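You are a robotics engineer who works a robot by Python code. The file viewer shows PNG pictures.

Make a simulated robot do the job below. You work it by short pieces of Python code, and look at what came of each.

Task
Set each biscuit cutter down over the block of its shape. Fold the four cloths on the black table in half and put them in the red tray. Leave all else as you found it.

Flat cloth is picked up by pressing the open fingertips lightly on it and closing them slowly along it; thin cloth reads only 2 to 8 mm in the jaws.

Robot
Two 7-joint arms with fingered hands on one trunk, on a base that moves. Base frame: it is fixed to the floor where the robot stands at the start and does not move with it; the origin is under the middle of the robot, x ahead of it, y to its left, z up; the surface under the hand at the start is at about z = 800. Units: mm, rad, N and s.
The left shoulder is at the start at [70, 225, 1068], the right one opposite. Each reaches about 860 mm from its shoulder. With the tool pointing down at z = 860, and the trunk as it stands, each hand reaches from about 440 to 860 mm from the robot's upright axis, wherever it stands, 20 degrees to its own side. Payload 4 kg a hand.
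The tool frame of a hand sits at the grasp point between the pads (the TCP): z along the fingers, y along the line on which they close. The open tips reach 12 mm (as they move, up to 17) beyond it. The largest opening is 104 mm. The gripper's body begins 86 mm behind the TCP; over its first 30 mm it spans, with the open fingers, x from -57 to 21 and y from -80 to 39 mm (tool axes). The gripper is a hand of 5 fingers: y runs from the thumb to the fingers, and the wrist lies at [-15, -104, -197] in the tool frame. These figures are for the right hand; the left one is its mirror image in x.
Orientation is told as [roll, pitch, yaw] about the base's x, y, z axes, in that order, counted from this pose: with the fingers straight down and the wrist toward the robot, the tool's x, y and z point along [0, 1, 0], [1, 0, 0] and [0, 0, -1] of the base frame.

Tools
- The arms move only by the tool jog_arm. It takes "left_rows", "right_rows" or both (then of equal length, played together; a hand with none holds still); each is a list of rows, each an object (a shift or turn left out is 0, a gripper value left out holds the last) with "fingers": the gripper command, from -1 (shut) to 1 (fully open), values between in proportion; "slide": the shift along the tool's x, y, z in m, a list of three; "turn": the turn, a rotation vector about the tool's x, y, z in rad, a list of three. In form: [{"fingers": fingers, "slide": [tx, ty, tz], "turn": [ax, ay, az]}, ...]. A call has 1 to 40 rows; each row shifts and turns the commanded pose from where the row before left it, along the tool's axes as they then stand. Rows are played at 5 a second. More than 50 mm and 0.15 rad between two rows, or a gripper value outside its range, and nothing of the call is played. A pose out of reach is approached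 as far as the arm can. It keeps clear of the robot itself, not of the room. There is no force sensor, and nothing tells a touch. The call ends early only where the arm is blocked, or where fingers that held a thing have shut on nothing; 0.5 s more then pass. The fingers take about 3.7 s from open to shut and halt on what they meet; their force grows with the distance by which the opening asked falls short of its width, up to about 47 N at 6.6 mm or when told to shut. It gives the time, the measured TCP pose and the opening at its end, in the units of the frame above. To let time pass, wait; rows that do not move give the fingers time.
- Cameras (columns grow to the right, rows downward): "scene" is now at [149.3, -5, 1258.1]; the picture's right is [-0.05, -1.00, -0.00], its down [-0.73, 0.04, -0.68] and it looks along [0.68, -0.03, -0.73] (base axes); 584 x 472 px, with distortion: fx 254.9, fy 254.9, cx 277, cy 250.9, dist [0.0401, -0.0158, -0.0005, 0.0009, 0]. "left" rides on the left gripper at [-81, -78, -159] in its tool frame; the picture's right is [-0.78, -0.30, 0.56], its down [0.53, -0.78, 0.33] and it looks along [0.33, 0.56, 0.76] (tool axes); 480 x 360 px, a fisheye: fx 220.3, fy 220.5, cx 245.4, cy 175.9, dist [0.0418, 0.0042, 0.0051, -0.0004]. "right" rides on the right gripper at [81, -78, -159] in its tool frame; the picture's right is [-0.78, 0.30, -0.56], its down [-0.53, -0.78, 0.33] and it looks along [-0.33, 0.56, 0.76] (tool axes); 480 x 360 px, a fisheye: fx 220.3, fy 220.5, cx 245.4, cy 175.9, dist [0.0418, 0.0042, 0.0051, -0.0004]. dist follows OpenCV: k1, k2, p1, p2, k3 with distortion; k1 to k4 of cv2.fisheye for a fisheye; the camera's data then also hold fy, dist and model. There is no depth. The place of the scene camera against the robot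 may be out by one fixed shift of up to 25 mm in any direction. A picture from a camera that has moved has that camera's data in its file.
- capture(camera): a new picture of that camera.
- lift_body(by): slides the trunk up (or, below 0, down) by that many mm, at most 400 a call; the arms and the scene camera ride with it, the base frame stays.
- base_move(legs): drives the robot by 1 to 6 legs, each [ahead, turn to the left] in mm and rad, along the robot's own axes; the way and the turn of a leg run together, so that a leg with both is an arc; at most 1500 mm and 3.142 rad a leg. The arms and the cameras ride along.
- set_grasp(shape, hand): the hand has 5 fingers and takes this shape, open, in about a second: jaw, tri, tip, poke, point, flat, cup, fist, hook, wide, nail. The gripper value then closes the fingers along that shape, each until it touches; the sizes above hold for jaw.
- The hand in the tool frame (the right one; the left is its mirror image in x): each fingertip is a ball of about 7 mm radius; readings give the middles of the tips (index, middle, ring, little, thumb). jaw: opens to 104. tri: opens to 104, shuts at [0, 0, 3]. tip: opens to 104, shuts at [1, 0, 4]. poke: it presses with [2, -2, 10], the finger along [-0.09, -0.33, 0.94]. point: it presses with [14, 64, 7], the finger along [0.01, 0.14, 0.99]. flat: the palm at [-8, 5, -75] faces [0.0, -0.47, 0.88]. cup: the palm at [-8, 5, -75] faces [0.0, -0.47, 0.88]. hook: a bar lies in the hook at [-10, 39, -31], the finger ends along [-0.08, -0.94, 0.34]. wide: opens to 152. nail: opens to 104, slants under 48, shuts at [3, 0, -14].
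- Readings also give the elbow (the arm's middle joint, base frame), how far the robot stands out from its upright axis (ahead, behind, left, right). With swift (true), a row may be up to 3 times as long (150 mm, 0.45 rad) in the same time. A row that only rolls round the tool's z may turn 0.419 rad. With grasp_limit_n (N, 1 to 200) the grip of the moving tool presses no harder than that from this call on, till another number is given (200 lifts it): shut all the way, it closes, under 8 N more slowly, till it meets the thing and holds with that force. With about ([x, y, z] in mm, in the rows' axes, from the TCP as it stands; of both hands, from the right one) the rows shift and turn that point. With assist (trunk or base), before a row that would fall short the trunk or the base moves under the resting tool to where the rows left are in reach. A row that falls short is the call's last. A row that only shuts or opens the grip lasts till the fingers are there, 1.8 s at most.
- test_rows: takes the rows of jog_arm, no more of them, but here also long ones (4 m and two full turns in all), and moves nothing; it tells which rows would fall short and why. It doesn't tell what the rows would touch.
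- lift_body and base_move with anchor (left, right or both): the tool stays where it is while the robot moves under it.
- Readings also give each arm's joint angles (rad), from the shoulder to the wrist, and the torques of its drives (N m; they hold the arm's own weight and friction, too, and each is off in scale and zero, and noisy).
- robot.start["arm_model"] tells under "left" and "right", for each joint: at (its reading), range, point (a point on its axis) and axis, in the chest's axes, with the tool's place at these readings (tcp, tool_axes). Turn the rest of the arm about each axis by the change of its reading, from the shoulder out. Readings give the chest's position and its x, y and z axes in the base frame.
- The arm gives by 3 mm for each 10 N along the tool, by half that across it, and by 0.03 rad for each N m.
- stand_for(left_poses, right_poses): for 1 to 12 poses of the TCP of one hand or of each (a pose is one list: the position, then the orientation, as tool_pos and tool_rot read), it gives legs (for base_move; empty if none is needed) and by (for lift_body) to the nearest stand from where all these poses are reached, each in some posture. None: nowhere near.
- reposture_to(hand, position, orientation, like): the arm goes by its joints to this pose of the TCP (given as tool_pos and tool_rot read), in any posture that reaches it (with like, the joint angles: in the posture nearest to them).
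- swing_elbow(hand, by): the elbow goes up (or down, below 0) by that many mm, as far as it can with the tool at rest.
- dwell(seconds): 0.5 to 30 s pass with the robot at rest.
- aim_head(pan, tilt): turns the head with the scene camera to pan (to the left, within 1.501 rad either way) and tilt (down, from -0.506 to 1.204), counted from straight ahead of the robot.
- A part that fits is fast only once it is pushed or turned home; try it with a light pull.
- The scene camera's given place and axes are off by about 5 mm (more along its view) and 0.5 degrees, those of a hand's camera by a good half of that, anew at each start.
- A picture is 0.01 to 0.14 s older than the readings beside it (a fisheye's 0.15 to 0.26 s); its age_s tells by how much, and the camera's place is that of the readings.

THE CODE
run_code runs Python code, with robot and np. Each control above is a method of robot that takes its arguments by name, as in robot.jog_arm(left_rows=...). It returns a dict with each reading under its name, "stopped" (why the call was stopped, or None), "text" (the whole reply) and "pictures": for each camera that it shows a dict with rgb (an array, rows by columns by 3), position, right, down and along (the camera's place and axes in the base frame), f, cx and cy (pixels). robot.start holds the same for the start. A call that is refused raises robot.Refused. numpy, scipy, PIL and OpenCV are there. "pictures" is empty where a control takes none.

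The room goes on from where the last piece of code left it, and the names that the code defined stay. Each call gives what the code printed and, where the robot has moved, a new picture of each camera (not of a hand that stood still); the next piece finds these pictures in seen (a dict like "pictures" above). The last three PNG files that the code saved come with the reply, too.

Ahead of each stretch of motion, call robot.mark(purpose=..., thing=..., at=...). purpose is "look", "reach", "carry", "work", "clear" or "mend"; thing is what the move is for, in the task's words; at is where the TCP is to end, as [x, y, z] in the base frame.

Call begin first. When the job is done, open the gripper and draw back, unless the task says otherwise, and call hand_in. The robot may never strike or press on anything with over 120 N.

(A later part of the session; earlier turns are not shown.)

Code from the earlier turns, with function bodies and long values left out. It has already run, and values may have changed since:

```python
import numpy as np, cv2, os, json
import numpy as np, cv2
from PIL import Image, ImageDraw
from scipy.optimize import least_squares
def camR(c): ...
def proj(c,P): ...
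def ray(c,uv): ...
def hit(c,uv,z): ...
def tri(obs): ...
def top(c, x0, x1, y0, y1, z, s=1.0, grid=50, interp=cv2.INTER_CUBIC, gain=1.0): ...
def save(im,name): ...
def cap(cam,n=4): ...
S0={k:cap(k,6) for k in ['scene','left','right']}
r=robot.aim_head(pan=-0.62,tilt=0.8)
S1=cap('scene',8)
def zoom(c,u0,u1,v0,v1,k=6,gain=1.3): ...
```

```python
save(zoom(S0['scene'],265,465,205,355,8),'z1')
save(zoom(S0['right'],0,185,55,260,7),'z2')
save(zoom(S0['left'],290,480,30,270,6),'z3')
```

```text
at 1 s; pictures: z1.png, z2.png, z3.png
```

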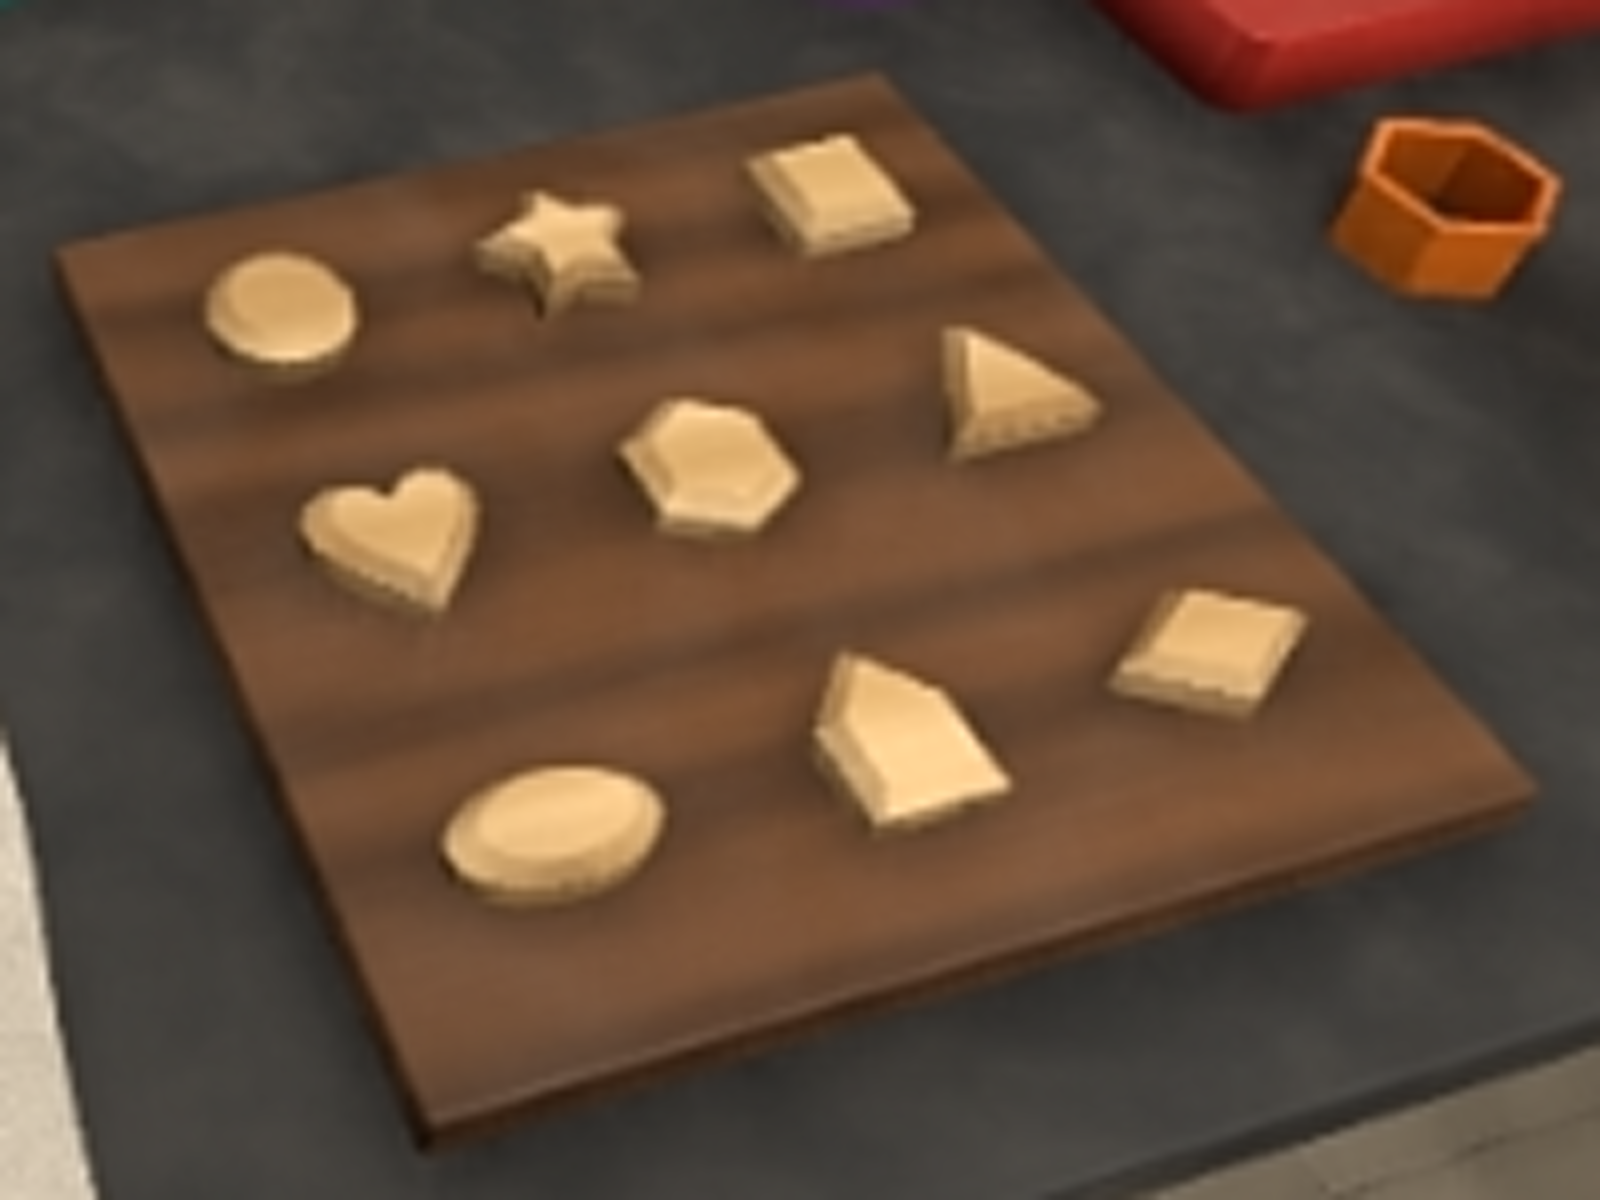

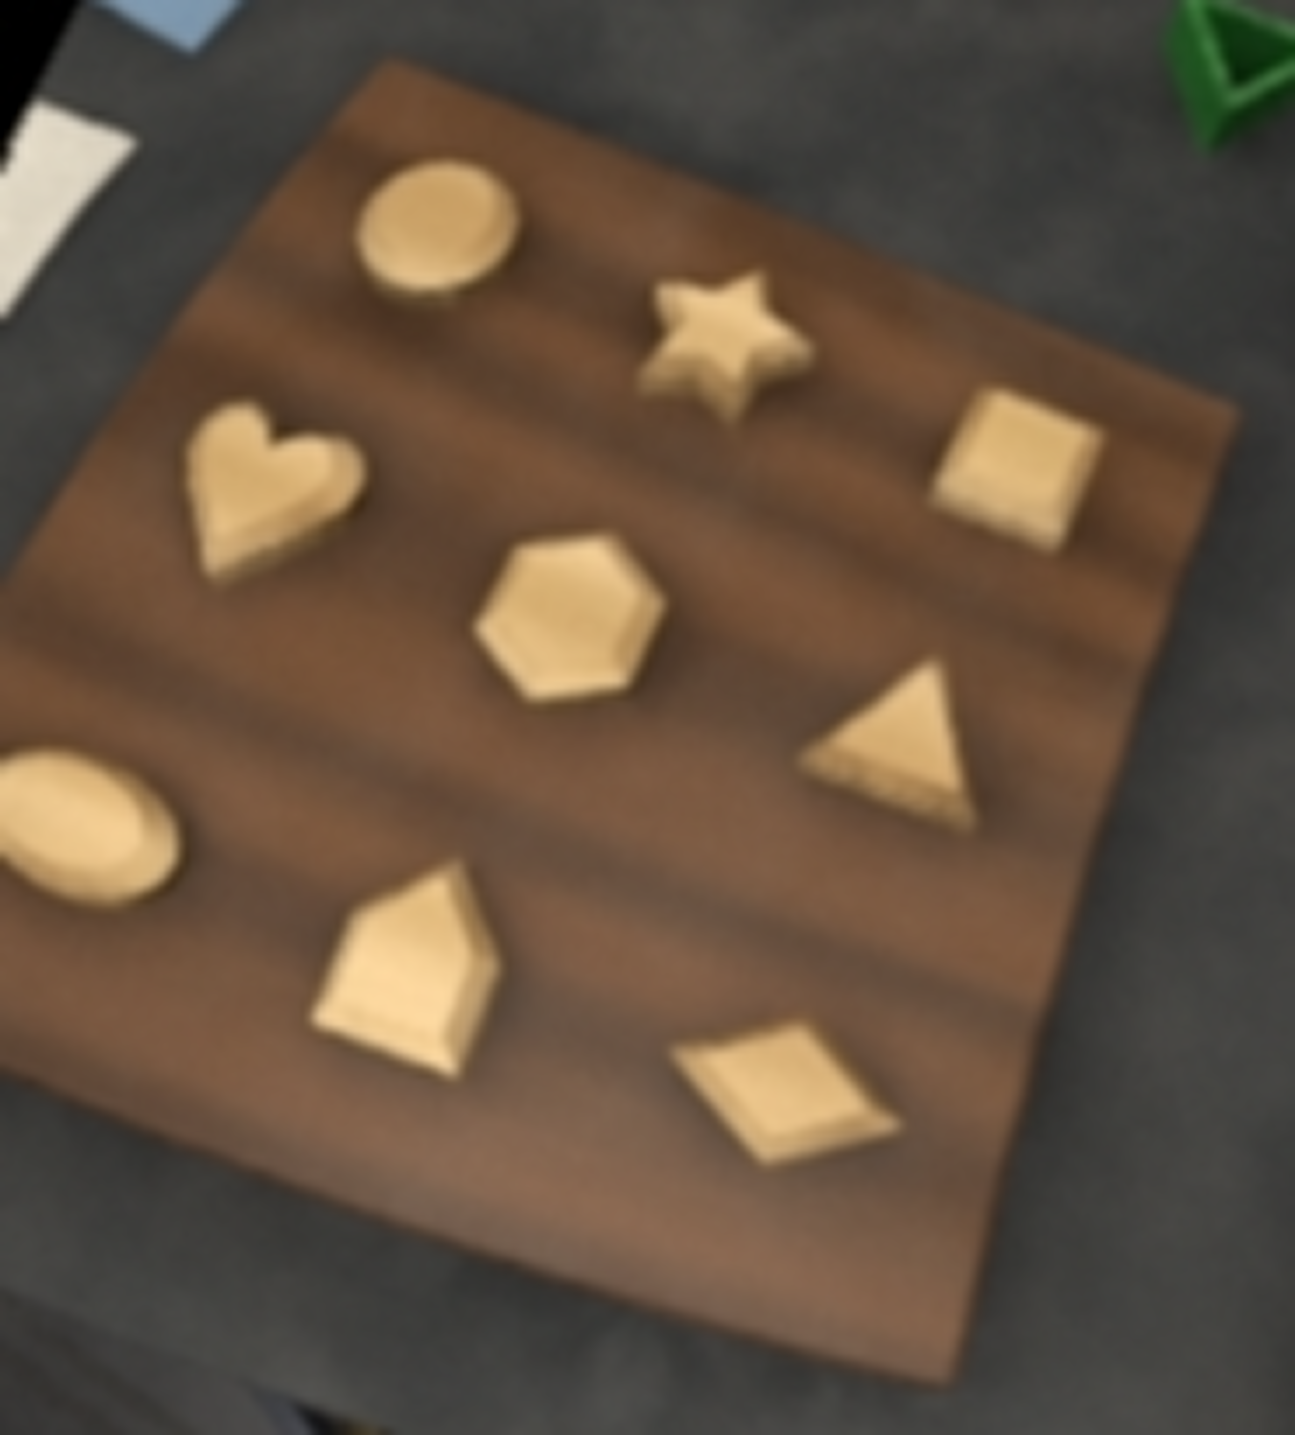

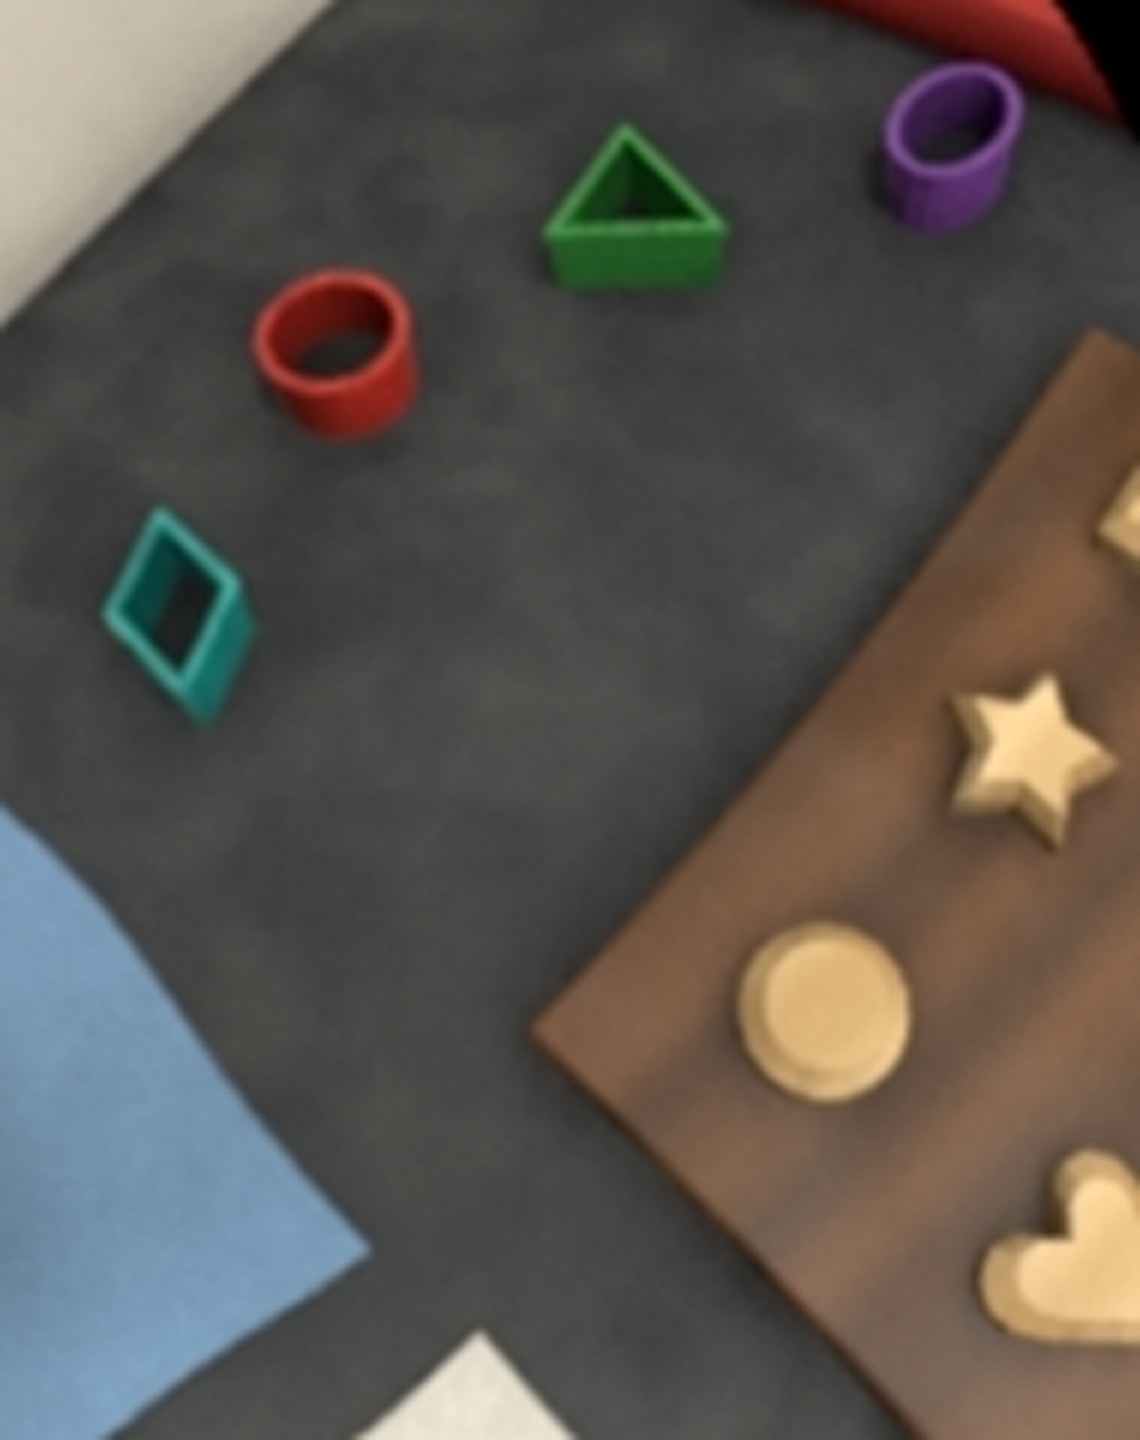

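```python
src=r'''
import numpy as np, cv2, time
from scipy.spatial.transform import Rotation as Rot
def Rz(a): c,s=np.cos(a),np.sin(a); return np.array([[c,-s,0],[s,c,0],[0,0,1.]])
SH={'circle':dict(r=22.5),'oval':dict(a=17,b=27),'square':dict(r=20),'triangle':dict(r=27.5),'hexagon':dict(r=24),
    'star':dict(r=27,ri=13.5),'diamond':dict(a=17,b=28),'house':dict(w=18,lo=20,sh=5,hi=26),
    'heart':dict(r=12.5,cx=9,cy=11,tip=25)}
SYM={'circle':0,'oval':2,'square':4,'triangle':3,'hexagon':6,'star':5,'diamond':2,'house':1,'heart':1}
def outline(n,s):
    pol=lambda r,a:np.stack([r*np.cos(a),r*np.sin(a)],-1)
    if n=='circle': return pol(s['r'],np.arange(32)*np.pi/16)
    if n=='oval': a=np.arange(32)*np.pi/16; return np.stack([s['a']*np.cos(a),s['b']*np.sin(a)],-1)
    if n=='square': return pol(s['r']*2**.5,np.arange(4)*np.pi/2+np.pi/4)
    if n=='triangle': return pol(s['r'],np.arange(3)*2*np.pi/3)
    if n=='hexagon': return pol(s['r'],np.arange(6)*np.pi/3)
    if n=='star': return pol(np.array([s['r'],s['ri']]*5),np.arange(10)*np.pi/5)
    if n=='diamond': return np.array([[s['a'],0],[0,s['b']],[-s['a'],0],[0,-s['b']]],float)
    if n=='house': return np.array([[s['hi'],0],[s['sh'],s['w']],[-s['lo'],s['w']],[-s['lo'],-s['w']],[s['sh'],-s['w']]],float)
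    if n=='heart':
        r,cx,cy,t=s['r'],s['cx'],s['cy'],s['tip']
        a0=-np.arcsin(min(cy/r,.999)); d=np.array([-t-cx,-cy]); D=np.hypot(*d)
        a1=(np.arctan2(d[1],d[0])%(2*np.pi))-np.arccos(r/D)
        L=pol(r,np.linspace(a0,a1,9))+[cx,cy]; L[0,1]=0
        return np.vstack([L,[[-t,0]],(L[1:]*[1,-1])[::-1]])
def offset(P,d):
    e=np.roll(P,-1,0)-P; n=np.stack([e[:,1],-e[:,0]],-1); n/=np.linalg.norm(n,axis=1)[:,None]
    m=np.roll(n,1,0); return P+d*(n+m)/(1+(n*m).sum(1))[:,None]
def subdiv(Ps,ref,L=11):
    k=np.maximum(1,np.ceil(np.linalg.norm(np.roll(ref,-1,0)-ref,axis=1)/L).astype(int))
    i=np.repeat(np.arange(len(ref)),k); f=np.concatenate([np.arange(j)/j for j in k])[:,None]
    return [P[i]*(1-f)+np.roll(P,-1,0)[i]*f for P in Ps]
def pose_R(p): return Rot.from_rotvec([p.get('rx',0),p.get('ry',0),0]).as_matrix()@Rz(p['th'])
def model(kind,n,p):
    O=outline(n,p); ref=outline(n,SH0[n])
    z3=lambda P,z:np.c_[P,np.full(len(P),z)]
    if kind=='b':
        O,=subdiv([O],ref)
        rings=[z3(O,0),z3(O,p['bh']-p['ch']),z3(O*p['k'],p['bh'])]
        strips=[(0,1,0,1,0),(1,2,1,1,0)]; topr=(2,None)
    else:
        I,Q,L=subdiv([offset(O,p['gap']),offset(O,p['gap']+p['wall']),offset(O,p['gap']+p['wall']+p['lip'])],ref); H=p['H']; lh=p['lh']
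        rings=[z3(I,0),z3(I,H/2),z3(I,H),z3(Q,0),z3(Q,H/2),z3(Q,H-lh),z3(L,H-lh),z3(L,H)]
        strips=[(0,1,1,-1,-1),(1,2,1,-1,1),(3,4,0,1,-1),(4,5,0,1,1),(6,7,0,1,2)]; topr=(7,2)
    R=pose_R(p); t=np.array([p['x'],p['y'],p['z']])
    return np.array(rings)@R.T+t,strips,topr
SH0={k:dict(v) for k,v in SH.items()}
SS=6
def render(c,kind,n,p,roi,sig):
    u0,v0,w,h=roi
    W,strips,topr=model(kind,n,p); U=proj(c,W)
    Ui=np.round((((U-[u0,v0])+.5)*SS-.5)*16).astype(np.int32)
    img=np.zeros((h*SS,w*SS),np.int32); C=c['position']; N=W.shape[1]; nx=np.roll(np.arange(N),-1)
    A=[np.zeros(16)]; todo=[]
    for si,(a,b,cl,sg,hh) in enumerate(strips):
        e=W[a][nx]-W[a]; nn=np.cross(e,W[b]-W[a])*sg; mid=(W[a]+W[a][nx]+W[b]+W[b][nx])/4
        vis=((C-mid)*nn).sum(1)>0; ph=np.arctan2(nn[:,1],nn[:,0]); d=np.linalg.norm((mid-C)[:,:2],axis=1)
        for i in np.nonzero(vis)[0]:
            at=np.zeros(16); at[cl*6:cl*6+6]=[1,np.cos(ph[i]),np.sin(ph[i]),.5*np.cos(2*ph[i]),.5*np.sin(2*ph[i]),.3*hh]
            todo.append((-d[i]+(1000*si if kind=='b' else (1000 if hh==2 else 0)),np.array([Ui[a][i],Ui[a][nx[i]],Ui[b][nx[i]],Ui[b][i]]),len(A))); A.append(at)
    todo.sort(key=lambda t:t[0])
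    for _,poly,i in todo: cv2.fillConvexPoly(img,poly,i,8,4)
    at=np.zeros(16); at[12]=1; A.append(at)
    cv2.fillPoly(img,[Ui[topr[0]]]+([Ui[topr[1]]] if topr[1] is not None else []),len(A)-1,8,4)
    if kind=='c':
        hole=np.zeros(img.shape,np.uint8); cv2.fillPoly(hole,[Ui[topr[1]]],1,8,4)
        at=np.zeros(16); at[13]=1; A.append(at); img[(hole>0)&(img==0)]=len(A)-1
    A=np.array(A); A[0,14]=1; nf=len(A)
    pid=(np.arange(h*SS)[:,None]//SS)*w+np.arange(w*SS)[None,:]//SS
    cov=np.bincount((pid*nf+img).ravel(),minlength=w*h*nf).reshape(w*h,nf)/SS**2
    B=(cov@A[:,:15]).reshape(h,w,15).astype(np.float32)
    B=cv2.GaussianBlur(B,(0,0),sig,borderType=cv2.BORDER_REPLICATE)
    return B
def fullbasis(B,ao):
    h,w=B.shape[:2]; v,u=np.mgrid[-1:1:h*1j,-1:1:w*1j]; bg=B[...,14]; tp=B[...,12]
    return np.concatenate([B,np.stack([bg*u,bg*v,bg*u*u,bg*u*v,bg*v*v,bg*ao,tp*u*.5,tp*v*.5],-1)],-1).reshape(h*w,-1)
STEP=dict(th=.015,rx=.02,ry=.02,k=.015)
def observe(c,kind,n,p,keys,sig,mask=None,rob=14.,pad=4,show=False):
    W,_,_=model(kind,n,p); U=proj(c,W).reshape(-1,2); Hh,Ww=c['rgb'].shape[:2]
    u0,v0=np.maximum(np.floor(U.min(0)-pad-2),0).astype(int); u1,v1=np.minimum(np.ceil(U.max(0)+pad+3),[Ww,Hh]).astype(int)
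    roi=(u0,v0,u1-u0,v1-v0); I=c['rgb'][v0:v1,u0:u1].reshape(-1,3).astype(float)
    B0=render(c,kind,n,p,roi,sig); sil=1-B0[...,14]; ao=cv2.GaussianBlur(sil,(0,0),3)
    m=cv2.dilate((sil>.5).astype(np.uint8),cv2.getStructuringElement(cv2.MORPH_ELLIPSE,(2*pad+1,2*pad+1))).astype(float)
    if mask is not None: m=m*mask[v0:v1,u0:u1]
    m=m.ravel(); B=fullbasis(B0,ao); w=m.copy(); lam=np.eye(B.shape[1])*.05
    for it in range(3):
        G=np.linalg.inv((B.T*w)@B+lam); Cc=G@((B.T*w)@I); r=I-B@Cc
        w=m/(1+(r**2).mean(1)/rob**2)
    G=np.linalg.inv((B.T*w)@B+lam); s2=(w*(r**2).mean(1)).sum()/w.sum(); J=[]
    for k in keys:
        d=STEP.get(k,.4); a=dict(p);b=dict(p); a[k]=a.get(k,0)+d; b[k]=b.get(k,0)-d
        j=(fullbasis(render(c,kind,n,a,roi,sig),ao)-fullbasis(render(c,kind,n,b,roi,sig),ao))@Cc/(2*d)
        j=j-B@(G@((B.T*w)@j)); J.append(j.ravel())
    J=np.array(J).reshape(len(keys),r.size); w3=np.repeat(w,3)/(s2+4)/15
    out=dict(H=(J*w3)@J.T,g=(J*w3)@r.ravel(),rms=s2**.5,cost=(m*np.log1p((r**2).mean(1)/rob**2)).sum()/m.sum())
    if show:
        sh=(roi[3],roi[2],3); out['pic']=np.hstack([I.reshape(sh),(B@Cc).reshape(sh),128+2*(r*m[:,None]).reshape(sh)])
    return out
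'''
exec(src)
# rough points
def px(u,v,u0,v0,k): return np.array([u0+(u+.5)/k-.5,v0+(v+.5)/k-.5])
sc=lambda u,v:px(u,v,265,205,8); rc=lambda u,v:px(u,v,0,55,7); lc=lambda u,v:px(u,v,290,30,6)
print('board FL',tri([(S0['right'],rc(388,56)),(S0['left'],lc(530,1028))]),tri([(S0['right'],rc(388,56)),(S0['left'],lc(530,1028)),(S0['scene'],sc(52,250))]))
print('board FR',tri([(S0['right'],rc(1243,408)),(S0['left'],lc(1093,325))]))
print('white',tri([(S0['right'],rc(140,140)),(S0['left'],lc(480,1328))]))
print('blue',tri([(S0['right'],rc(192,55)),(S0['left'],lc(374,1249))]))
print('circle',tri([(S0['right'],rc(432,220)),(S0['left'],lc(835,1008))]))
print('star',tri([(S0['right'],rc(722,325)),(S0['left'],lc(1035,750))]))
print('red rim',tri([(S0['right'],px(444,101,0,0,3)),(S0['left'],lc(332,331))]))
print(os.cpu_count())
```

```text
board FL (array([604.59992462, -19.30462287, 820.19539359]), [array([-0.8,  0.4]), array([-0.2, -1.1])]) (array([605.69050178, -16.81387717, 821.10931181]), [array([-1.2, -0.8]), array([-1.8, -1. ]), array([1.7, 1. ])])
board FR (array([ 672.98163617, -298.39542966,  822.52462196]), [array([-0.8,  0.6]), array([-0.3, -1.2])])
white (array([544.9253168 ,  30.55479789, 801.42979768]), [array([-0.9,  0.4]), array([-0.1, -1.2])])
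blue (array([577.80499572,  46.45605512, 800.45437482]), [array([-0.7,  0.3]), array([-0.1, -0.9])])
circle (array([563.10761889, -85.66291496, 833.30130239]), [array([-0.7,  0.4]), array([-0.2, -1. ])])
star (array([ 585.53856567, -171.37368816,  835.17582644]), [array([-1.2,  0.7]), array([-0.3, -1.7])])
red rim (array([ 828.03398939, -103.2917403 ,  830.08108098]), [array([-0.3,  0.2]), array([-0.1, -0.4])])
2
at 1 s; pictures: none, as the robot has not moved
```

```python
src2=r'''
def corr(c,name,X,vid=None):
    d=dict(c); R=camR(c)
    t=np.array([X[f'{name}.t{i}'] for i in range(3)]); w=np.array([X[f'{name}.w{i}'] for i in range(3)])
    tw=R.T@t; ww=R.T@w
    if vid is not None and f'{vid}.t0' in X:
        tw=tw+np.array([X[f'{vid}.t{i}'] for i in range(3)]); ww=ww+np.array([X[f'{vid}.w{i}'] for i in range(3)])
    R2=R@Rot.from_rotvec(ww).as_matrix().T
    d['position']=c['position']+tw; d['right'],d['down'],d['along']=R2
    return d
def gmap(kind,n,inst):
    m={k:f'{inst}.{k}' for k in ('x','y','th')}
    m.update({k:f'{n}.{k}' for k in SH0[n]})
    if kind=='b': m.update(z='zb',bh='bh',ch='ch',k='k')
    else:
        m.update(z=f'{inst}.z' if f'{inst}.z' in X else ('zb' if inst.startswith('s_') else 'zt'),H='H',gap='gap',wall='wall',lip='lip',lh='lh')
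    return m
def getp(kind,n,inst): return {k:X[v] for k,v in gmap(kind,n,inst).items()}
def addvar(k,v,s): X[k]=float(v); PR[k]=(float(v),s)
def addview(vid,name,c,st=.3,sw=.0012):
    VIEWS[vid]=(name,c)
    for i in range(3): addvar(f'{vid}.t{i}',0,st); addvar(f'{vid}.w{i}',0,sw)
def view(vid): name,c=VIEWS[vid]; return corr(c,name,X,vid)
SIG={'right':1.0,'left':.8,'scene':.5}
def linz(ob):
    vid,kind,n,inst=ob['id']; name,c0=VIEWS[vid]; c=view(vid); m=gmap(kind,n,inst); p=getp(kind,n,inst)
    keys=['x','y','z','th']+[k for k in m if k not in('x','y','z','th')]
    o=observe(c,kind,n,p,keys,SIG[name],ob.get('mask'),show=True); H,g=o['H'],o['g']
    P=np.array([p['x'],p['y'],p['z']+(10 if kind=='b' else 20)]); d=P-c['position']; D=np.linalg.norm(d); e=d/D
    S=np.zeros((len(keys),)*2); S[:3,:3]=(.15*D/c['f'])**2*(np.eye(3)-np.outer(e,e))+(.01*D)**2*np.outer(e,e); S[3,3]=.012**2
    for i,k in enumerate(keys[4:]): S[i+4,i+4]=((.1*D/c['f']) if k!='k' else .01)**2
    K=np.linalg.inv(np.eye(len(keys))+H@S); H=K@H; g=K@g; H=(H+H.T)/2
    names=[m[k] for k in keys]; A=[np.eye(len(keys))[i] for i in range(len(keys))]; R=camR(c0)
    for pre,M in ((name,R),(vid,np.eye(3))):
        for i in range(3):
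            a=np.zeros(len(keys)); a[:3]=-M[i]; A.append(a); names.append(f'{pre}.t{i}')
            a=np.zeros(len(keys)); a[:3]=-np.cross(M[i],d); a[3]=-M[i][2]; A.append(a); names.append(f'{pre}.w{i}')
    A=np.array(A); ob.update(names=names,H=A@H@A.T,g=A@g,x0=np.array([X[k] for k in names]),rms=o['rms'],pic=o['pic'])
def solve(maxs=None):
    ks=list(X); ix={k:i for i,k in enumerate(ks)}; x=np.array([X[k] for k in ks])
    s=np.array([PR[k][1] for k in ks]); H=np.diag(1/s**2); g=(np.array([PR[k][0] for k in ks])-x)/s**2
    for ob in OBS:
        if 'H' not in ob: continue
        i=np.array([ix[k] for k in ob['names']]); H[np.ix_(i,i)]+=ob['H']; g[i]+=ob['g']-ob['H']@(x[i]-ob['x0'])
    for a,b,sd in TIES:
        i=np.array([ix[a],ix[b]]); H[np.ix_(i,i)]+=np.array([[1,-1],[-1,1]])/sd**2; g[i]+=np.array([-1,1])*(X[a]-X[b])/sd**2
    Cv=np.linalg.inv(H); dx=Cv@g
    for k in ks: X[k]+=dx[ix[k]]; SD[k]=Cv[ix[k],ix[k]]**.5
def mosaic(pics,name,k=4,W=1700):
    rows=[];cur=[];w=0
    for p in pics:
        p=cv2.resize(np.clip(p*1.25,0,255).astype(np.uint8),None,fx=k,fy=k,interpolation=cv2.INTER_CUBIC)
        if w+p.shape[1]>W and cur: rows.append(cur);cur=[];w=0
        cur.append(p);w+=p.shape[1]+4
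    rows.append(cur); W=max(sum(p.shape[1]+4 for p in r) for r in rows); im=np.zeros((sum(max(p.shape[0] for p in r)+4 for r in rows),W,3),np.uint8); y=0
    for r in rows:
        x=0
        for p in r: im[y:y+p.shape[0],x:x+p.shape[1]]=p; x+=p.shape[1]+4
        y+=max(p.shape[0] for p in r)+4
    save(im,name)
def report(pre=None):
    print({k:(round(X[k],2),round(SD.get(k,0),2)) for k in ['zt','zb','bh','ch','k','H','gap','wall','lip','lh']})
    for cam in ('right','left','scene'): print(cam,np.round([X[f'{cam}.t{i}'] for i in range(3)],2),np.round([SD[f'{cam}.t{i}'] for i in range(3)],2),np.round([X[f'{cam}.w{i}'] for i in range(3)],4))
    for n in SH0:
        print(n,{k:round(X[f'{n}.{k}'],1) for k in SH0[n]},*[f"| {i} {X[i+'.x']:.1f} {X[i+'.y']:.1f} {np.degrees(X[i+'.th']):.1f} ±{SD[i+'.x']:.1f} {SD[i+'.y']:.1f} {np.degrees(SD[i+'.th']):.1f}" for i in ('b_'+n,'c_'+n,'s_'+n) if i+'.x' in X])
'''
exec(src2)
X={};PR={};SD={};VIEWS={};OBS=[];TIES=[]
for cam in ('right','left'):
    for i in range(3): addvar(f'{cam}.t{i}',0,2.5); addvar(f'{cam}.w{i}',0,.004)
for i in range(3): addvar(f'scene.t{i}',0,10); addvar(f'scene.w{i}',0,.008)
for k,v,s in [('zt',800,3),('zb',820,5),('bh',14,4),('ch',6,3),('k',.8,.1),('H',30,3),('gap',2,1.5),('wall',2,1),('lip',.7,1),('lh',3,1)]: addvar(k,v,s)
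for n in SH0:
    for k,v in SH0[n].items(): addvar(f'{n}.{k}',v,4)
addview('r0','right',S0['right']); addview('l0','left',S0['left']); addview('s0','scene',S0['scene']); addview('s1','scene',S1,st=2)
bp=dict(circle=(432,220),star=(722,325),square=(1020,455),heart=(262,478),hexagon=(565,610),triangle=(900,745),oval=(60,820),house=(408,965),diamond=(785,1085))
addvar('bth',np.radians(13.5),.1)
for n,uv in bp.items():
    P=hit(S0['right'],rc(*uv),834); addvar(f'b_{n}.x',P[0],10); addvar(f'b_{n}.y',P[1],10); addvar(f'b_{n}.th',np.radians(13.5),.3)
# rough scene mount from points
pts=[(hit(S0['right'],rc(*bp[n]),834),sc(*uv)) for n,uv in dict(circle=(287,300),star=(567,235),square=(835,178),heart=(395,525),hexagon=(715,450),triangle=(1008,380),oval=(555,818),house=(910,735),diamond=(1215,635)).items()]
def f(t):
    for i in range(3): X[f'scene.t{i}']=t[i]
    return np.concatenate([proj(view('s0'),P)-uv for P,uv in pts])
o=least_squares(f,[0,0,0]); f(o.x); print(o.x,np.round(o.fun,1))
save(np.vstack([top(view('s1'),450,1120,-900,100,830,1.6,gain=1.5)]),'z1')
save(top(view('r0'),450,1120,-900,100,830,1.6,gain=1.5),'z2')
```

```text
[7.03291421 4.87216156 5.05215751] [-0.1 -0.1 -0.7 -0.6 -0.  -0.2  1.6 -0.7 -0.2  0.5  0.3  0.9 -0.4  0.6
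 -0.9 -0.5  0.4 -0. ]
at 1 s; pictures: z1.png, z2.png
```

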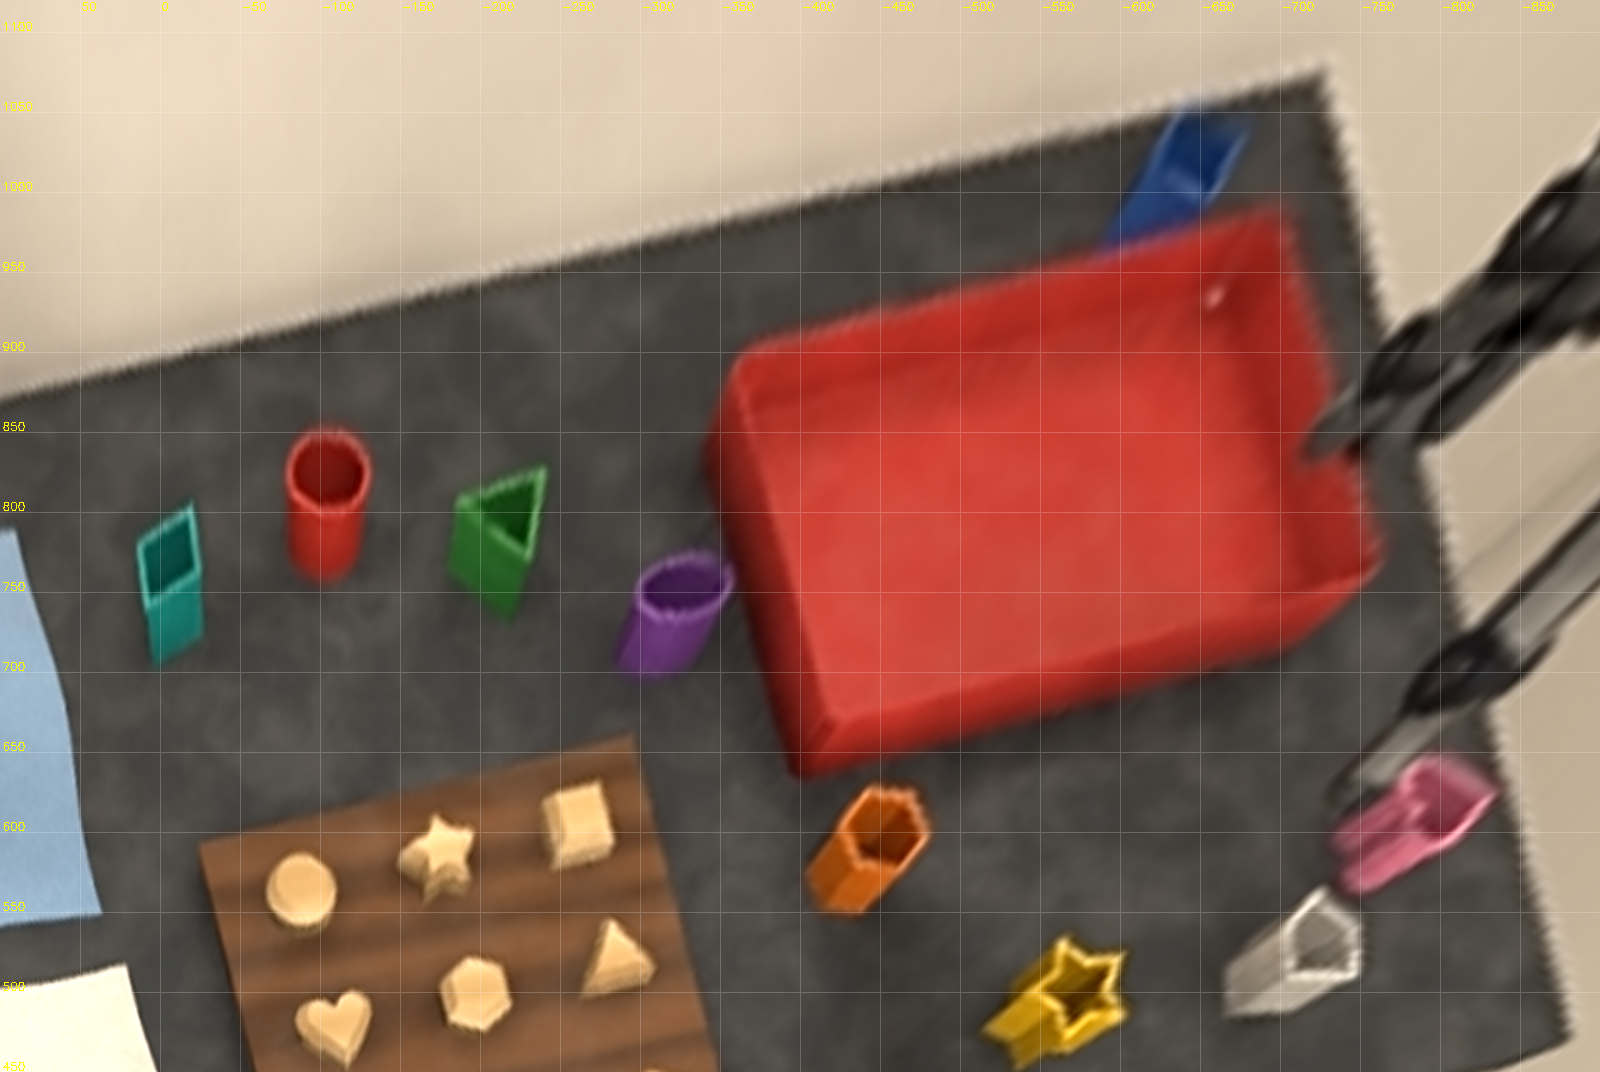

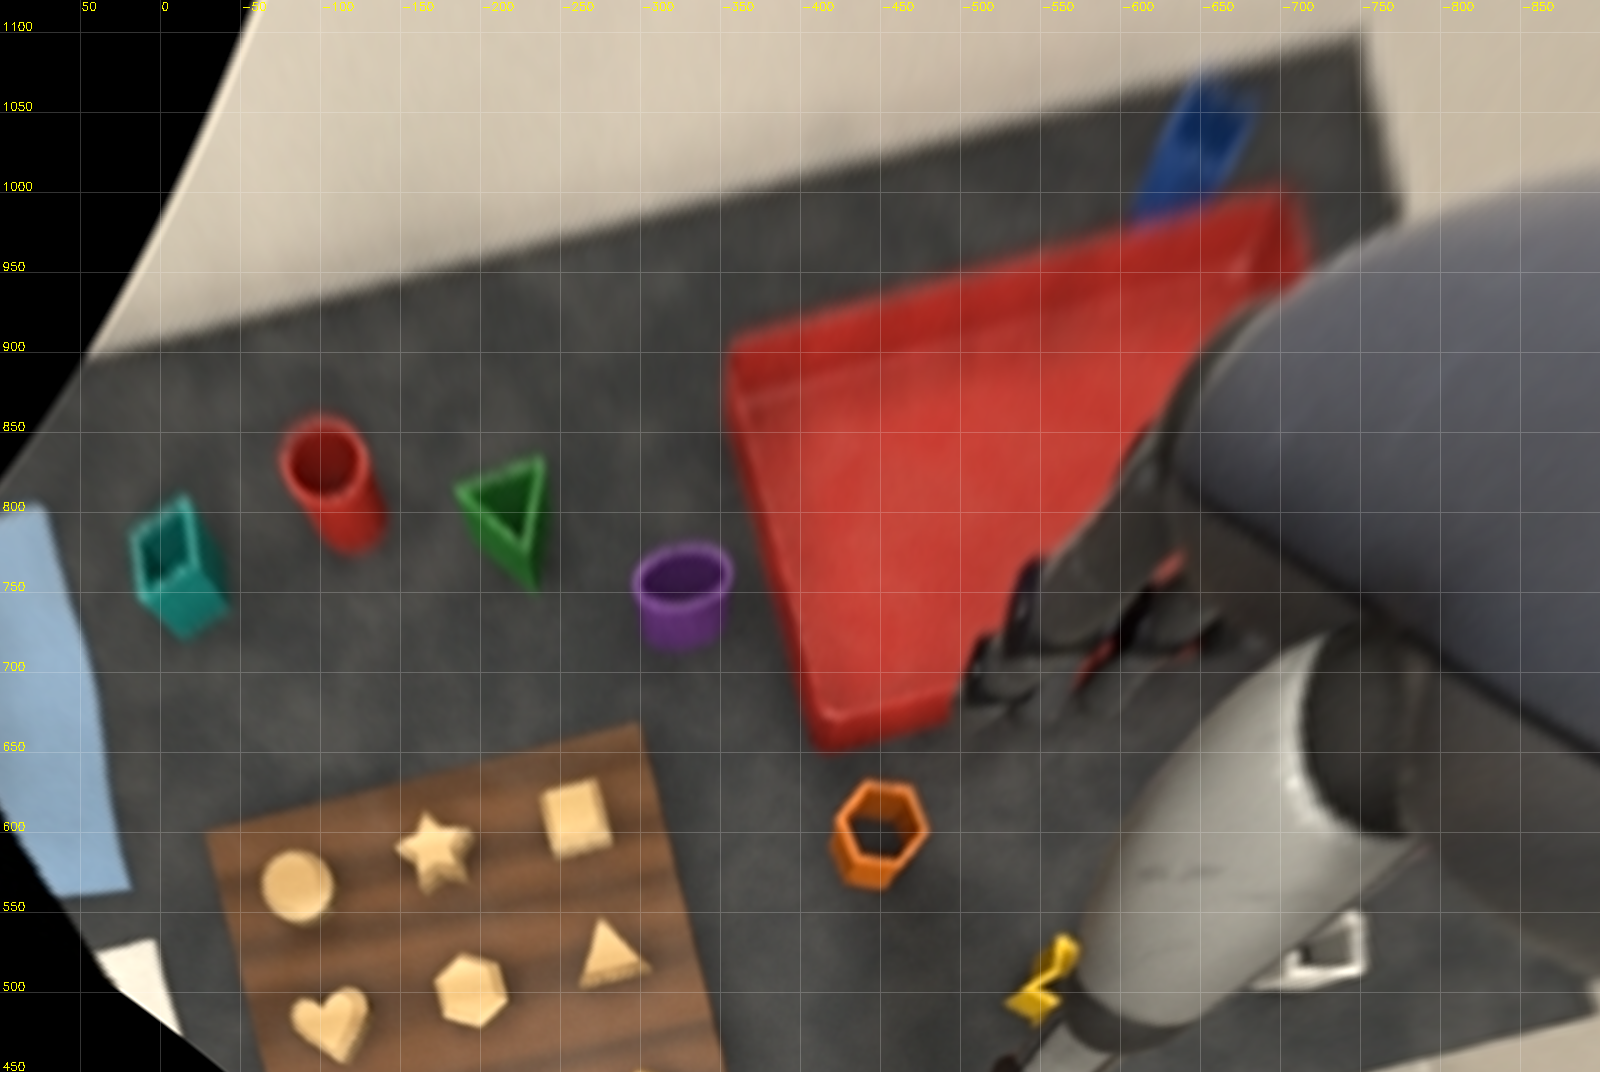

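```python
ci=dict(diamond=(775,-5,67),circle=(829,-103,0),triangle=(806,-217,-40),oval=(757,-326,15),hexagon=(603,-451,26),star=(504,-579,21),house=(535,-727,8),heart=(625,-806,100),square=(1038,-654,-27))
for n,(x,y,t) in ci.items(): addvar(f'c_{n}.x',x,20); addvar(f'c_{n}.y',y,20); addvar(f'c_{n}.th',np.radians(t),.5)
PR['c_circle.th']=(0,1e-4); PR['b_circle.th']=(np.radians(13.5),1e-4)
def addobs(vid,kind,n,inst=None,mask=None):
    ob=dict(id=(vid,kind,n,inst or f'{kind}_{n}'),mask=mask); OBS.append(ob); return ob
def fishmask(c):
    v,u=np.mgrid[0:360,0:480]; return (np.hypot(u-245.4,v-175.9)<250).astype(float)
OBS.clear()
for n in SH0:
    for v in ('s0','s1'): addobs(v,'b',n)
    if n!='oval': addobs('r0','b',n)
for n in ('circle','star'): addobs('l0','b',n)
for n in ('diamond','circle','triangle','oval'):
    for v in ('s0','s1','r0','l0'): addobs(v,'c',n)
for v in ('s0','s1','r0'): addobs(v,'c','hexagon')
for v in ('s0','s1'): addobs(v,'c','star')
for n in ('house','heart'): addobs('s1','c',n)
t0=time.time()
for it in range(6):
    for ob in OBS: linz(ob)
    solve(); print(it,np.mean([o['rms'] for o in OBS]),time.time()-t0)
report()
mosaic([o['pic'] for o in OBS if o['id'][1]=='b'],'z1',3)
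mosaic([o['pic'] for o in OBS if o['id'][1]=='c'],'z2',3)
```

```text
0 6.06111612050995 1.2444486618041992
1 5.334773912267489 2.469339609146118
2 4.694130186635808 3.7001967430114746
3 4.2843724981395335 4.892929553985596
4 4.063487510703006 6.074486970901489
5 3.9583022808692743 7.299121856689453
{'zt': (np.float64(802.08), np.float64(1.6)), 'zb': (np.float64(821.02), np.float64(1.54)), 'bh': (np.float64(14.25), np.float64(0.18)), 'ch': (np.float64(6.26), np.float64(0.1)), 'k': (np.float64(0.75), np.float64(0.0)), 'H': (np.float64(27.0), np.float64(0.14)), 'gap': (np.float64(0.83), np.float64(0.08)), 'wall': (np.float64(2.2), np.float64(0.11)), 'lip': (np.float64(1.58), np.float64(0.11)), 'lh': (np.float64(2.1), np.float64(0.37))}
right [-0.66  1.38 -0.97] [1.63 1.6  1.57] [-0.0015 -0.002   0.001 ]
left [ 0.95 -1.22  1.19] [1.69 1.67 1.59] [-0.003   0.0002 -0.0029]
scene [4.67 9.56 3.02] [1.78 1.89 1.68] [0.0064 0.0021 0.0028]
circle {'r': np.float64(21.9)} | b_circle 564.7 -84.6 13.5 ±1.6 1.5 0.0 | c_circle 828.7 -102.5 0.0 ±1.8 1.8 0.0
oval {'a': np.float64(15.2), 'b': np.float64(26.7)} | b_oval 389.3 -128.1 15.7 ±1.5 1.5 0.6 | c_oval 756.3 -326.4 11.2 ±1.8 1.8 0.5
square {'r': np.float64(18.7)} | b_square 608.3 -258.7 13.7 ±1.6 1.6 0.5 | c_square 1038.0 -654.0 -27.0 ±20.0 20.0 28.6
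triangle {'r': np.float64(26.5)} | b_triangle 520.5 -280.5 14.5 ±1.6 1.5 0.5 | c_triangle 804.8 -217.2 -40.1 ±1.8 1.8 0.4
hexagon {'r': np.float64(23.9)} | b_hexagon 499.0 -193.6 14.0 ±1.5 1.5 0.5 | c_hexagon 602.1 -451.3 22.2 ±1.7 1.7 0.5
star {'r': np.float64(26.0), 'ri': np.float64(14.3)} | b_star 586.4 -171.7 14.1 ±1.6 1.5 0.4 | c_star 501.7 -573.8 20.4 ±1.9 1.9 0.5
diamond {'a': np.float64(17.1), 'b': np.float64(27.2)} | b_diamond 434.0 -302.4 13.9 ±1.5 1.5 0.5 | c_diamond 774.7 -2.1 65.6 ±1.8 1.8 0.4
house {'w': np.float64(18.0), 'lo': np.float64(20.5), 'sh': np.float64(5.9), 'hi': np.float64(25.3)} | b_house 411.3 -215.7 14.2 ±1.5 1.5 0.5 | c_house 533.7 -726.3 2.6 ±2.3 2.4 0.8
heart {'r': np.float64(11.3), 'cx': np.float64(8.7), 'cy': np.float64(13.0), 'tip': np.float64(25.4)} | b_heart 477.6 -106.6 14.7 ±1.5 1.5 0.5 | c_heart 620.7 -806.1 97.1 ±2.6 2.9 1.3
at 1 s; pictures: z1.png, z2.png
```

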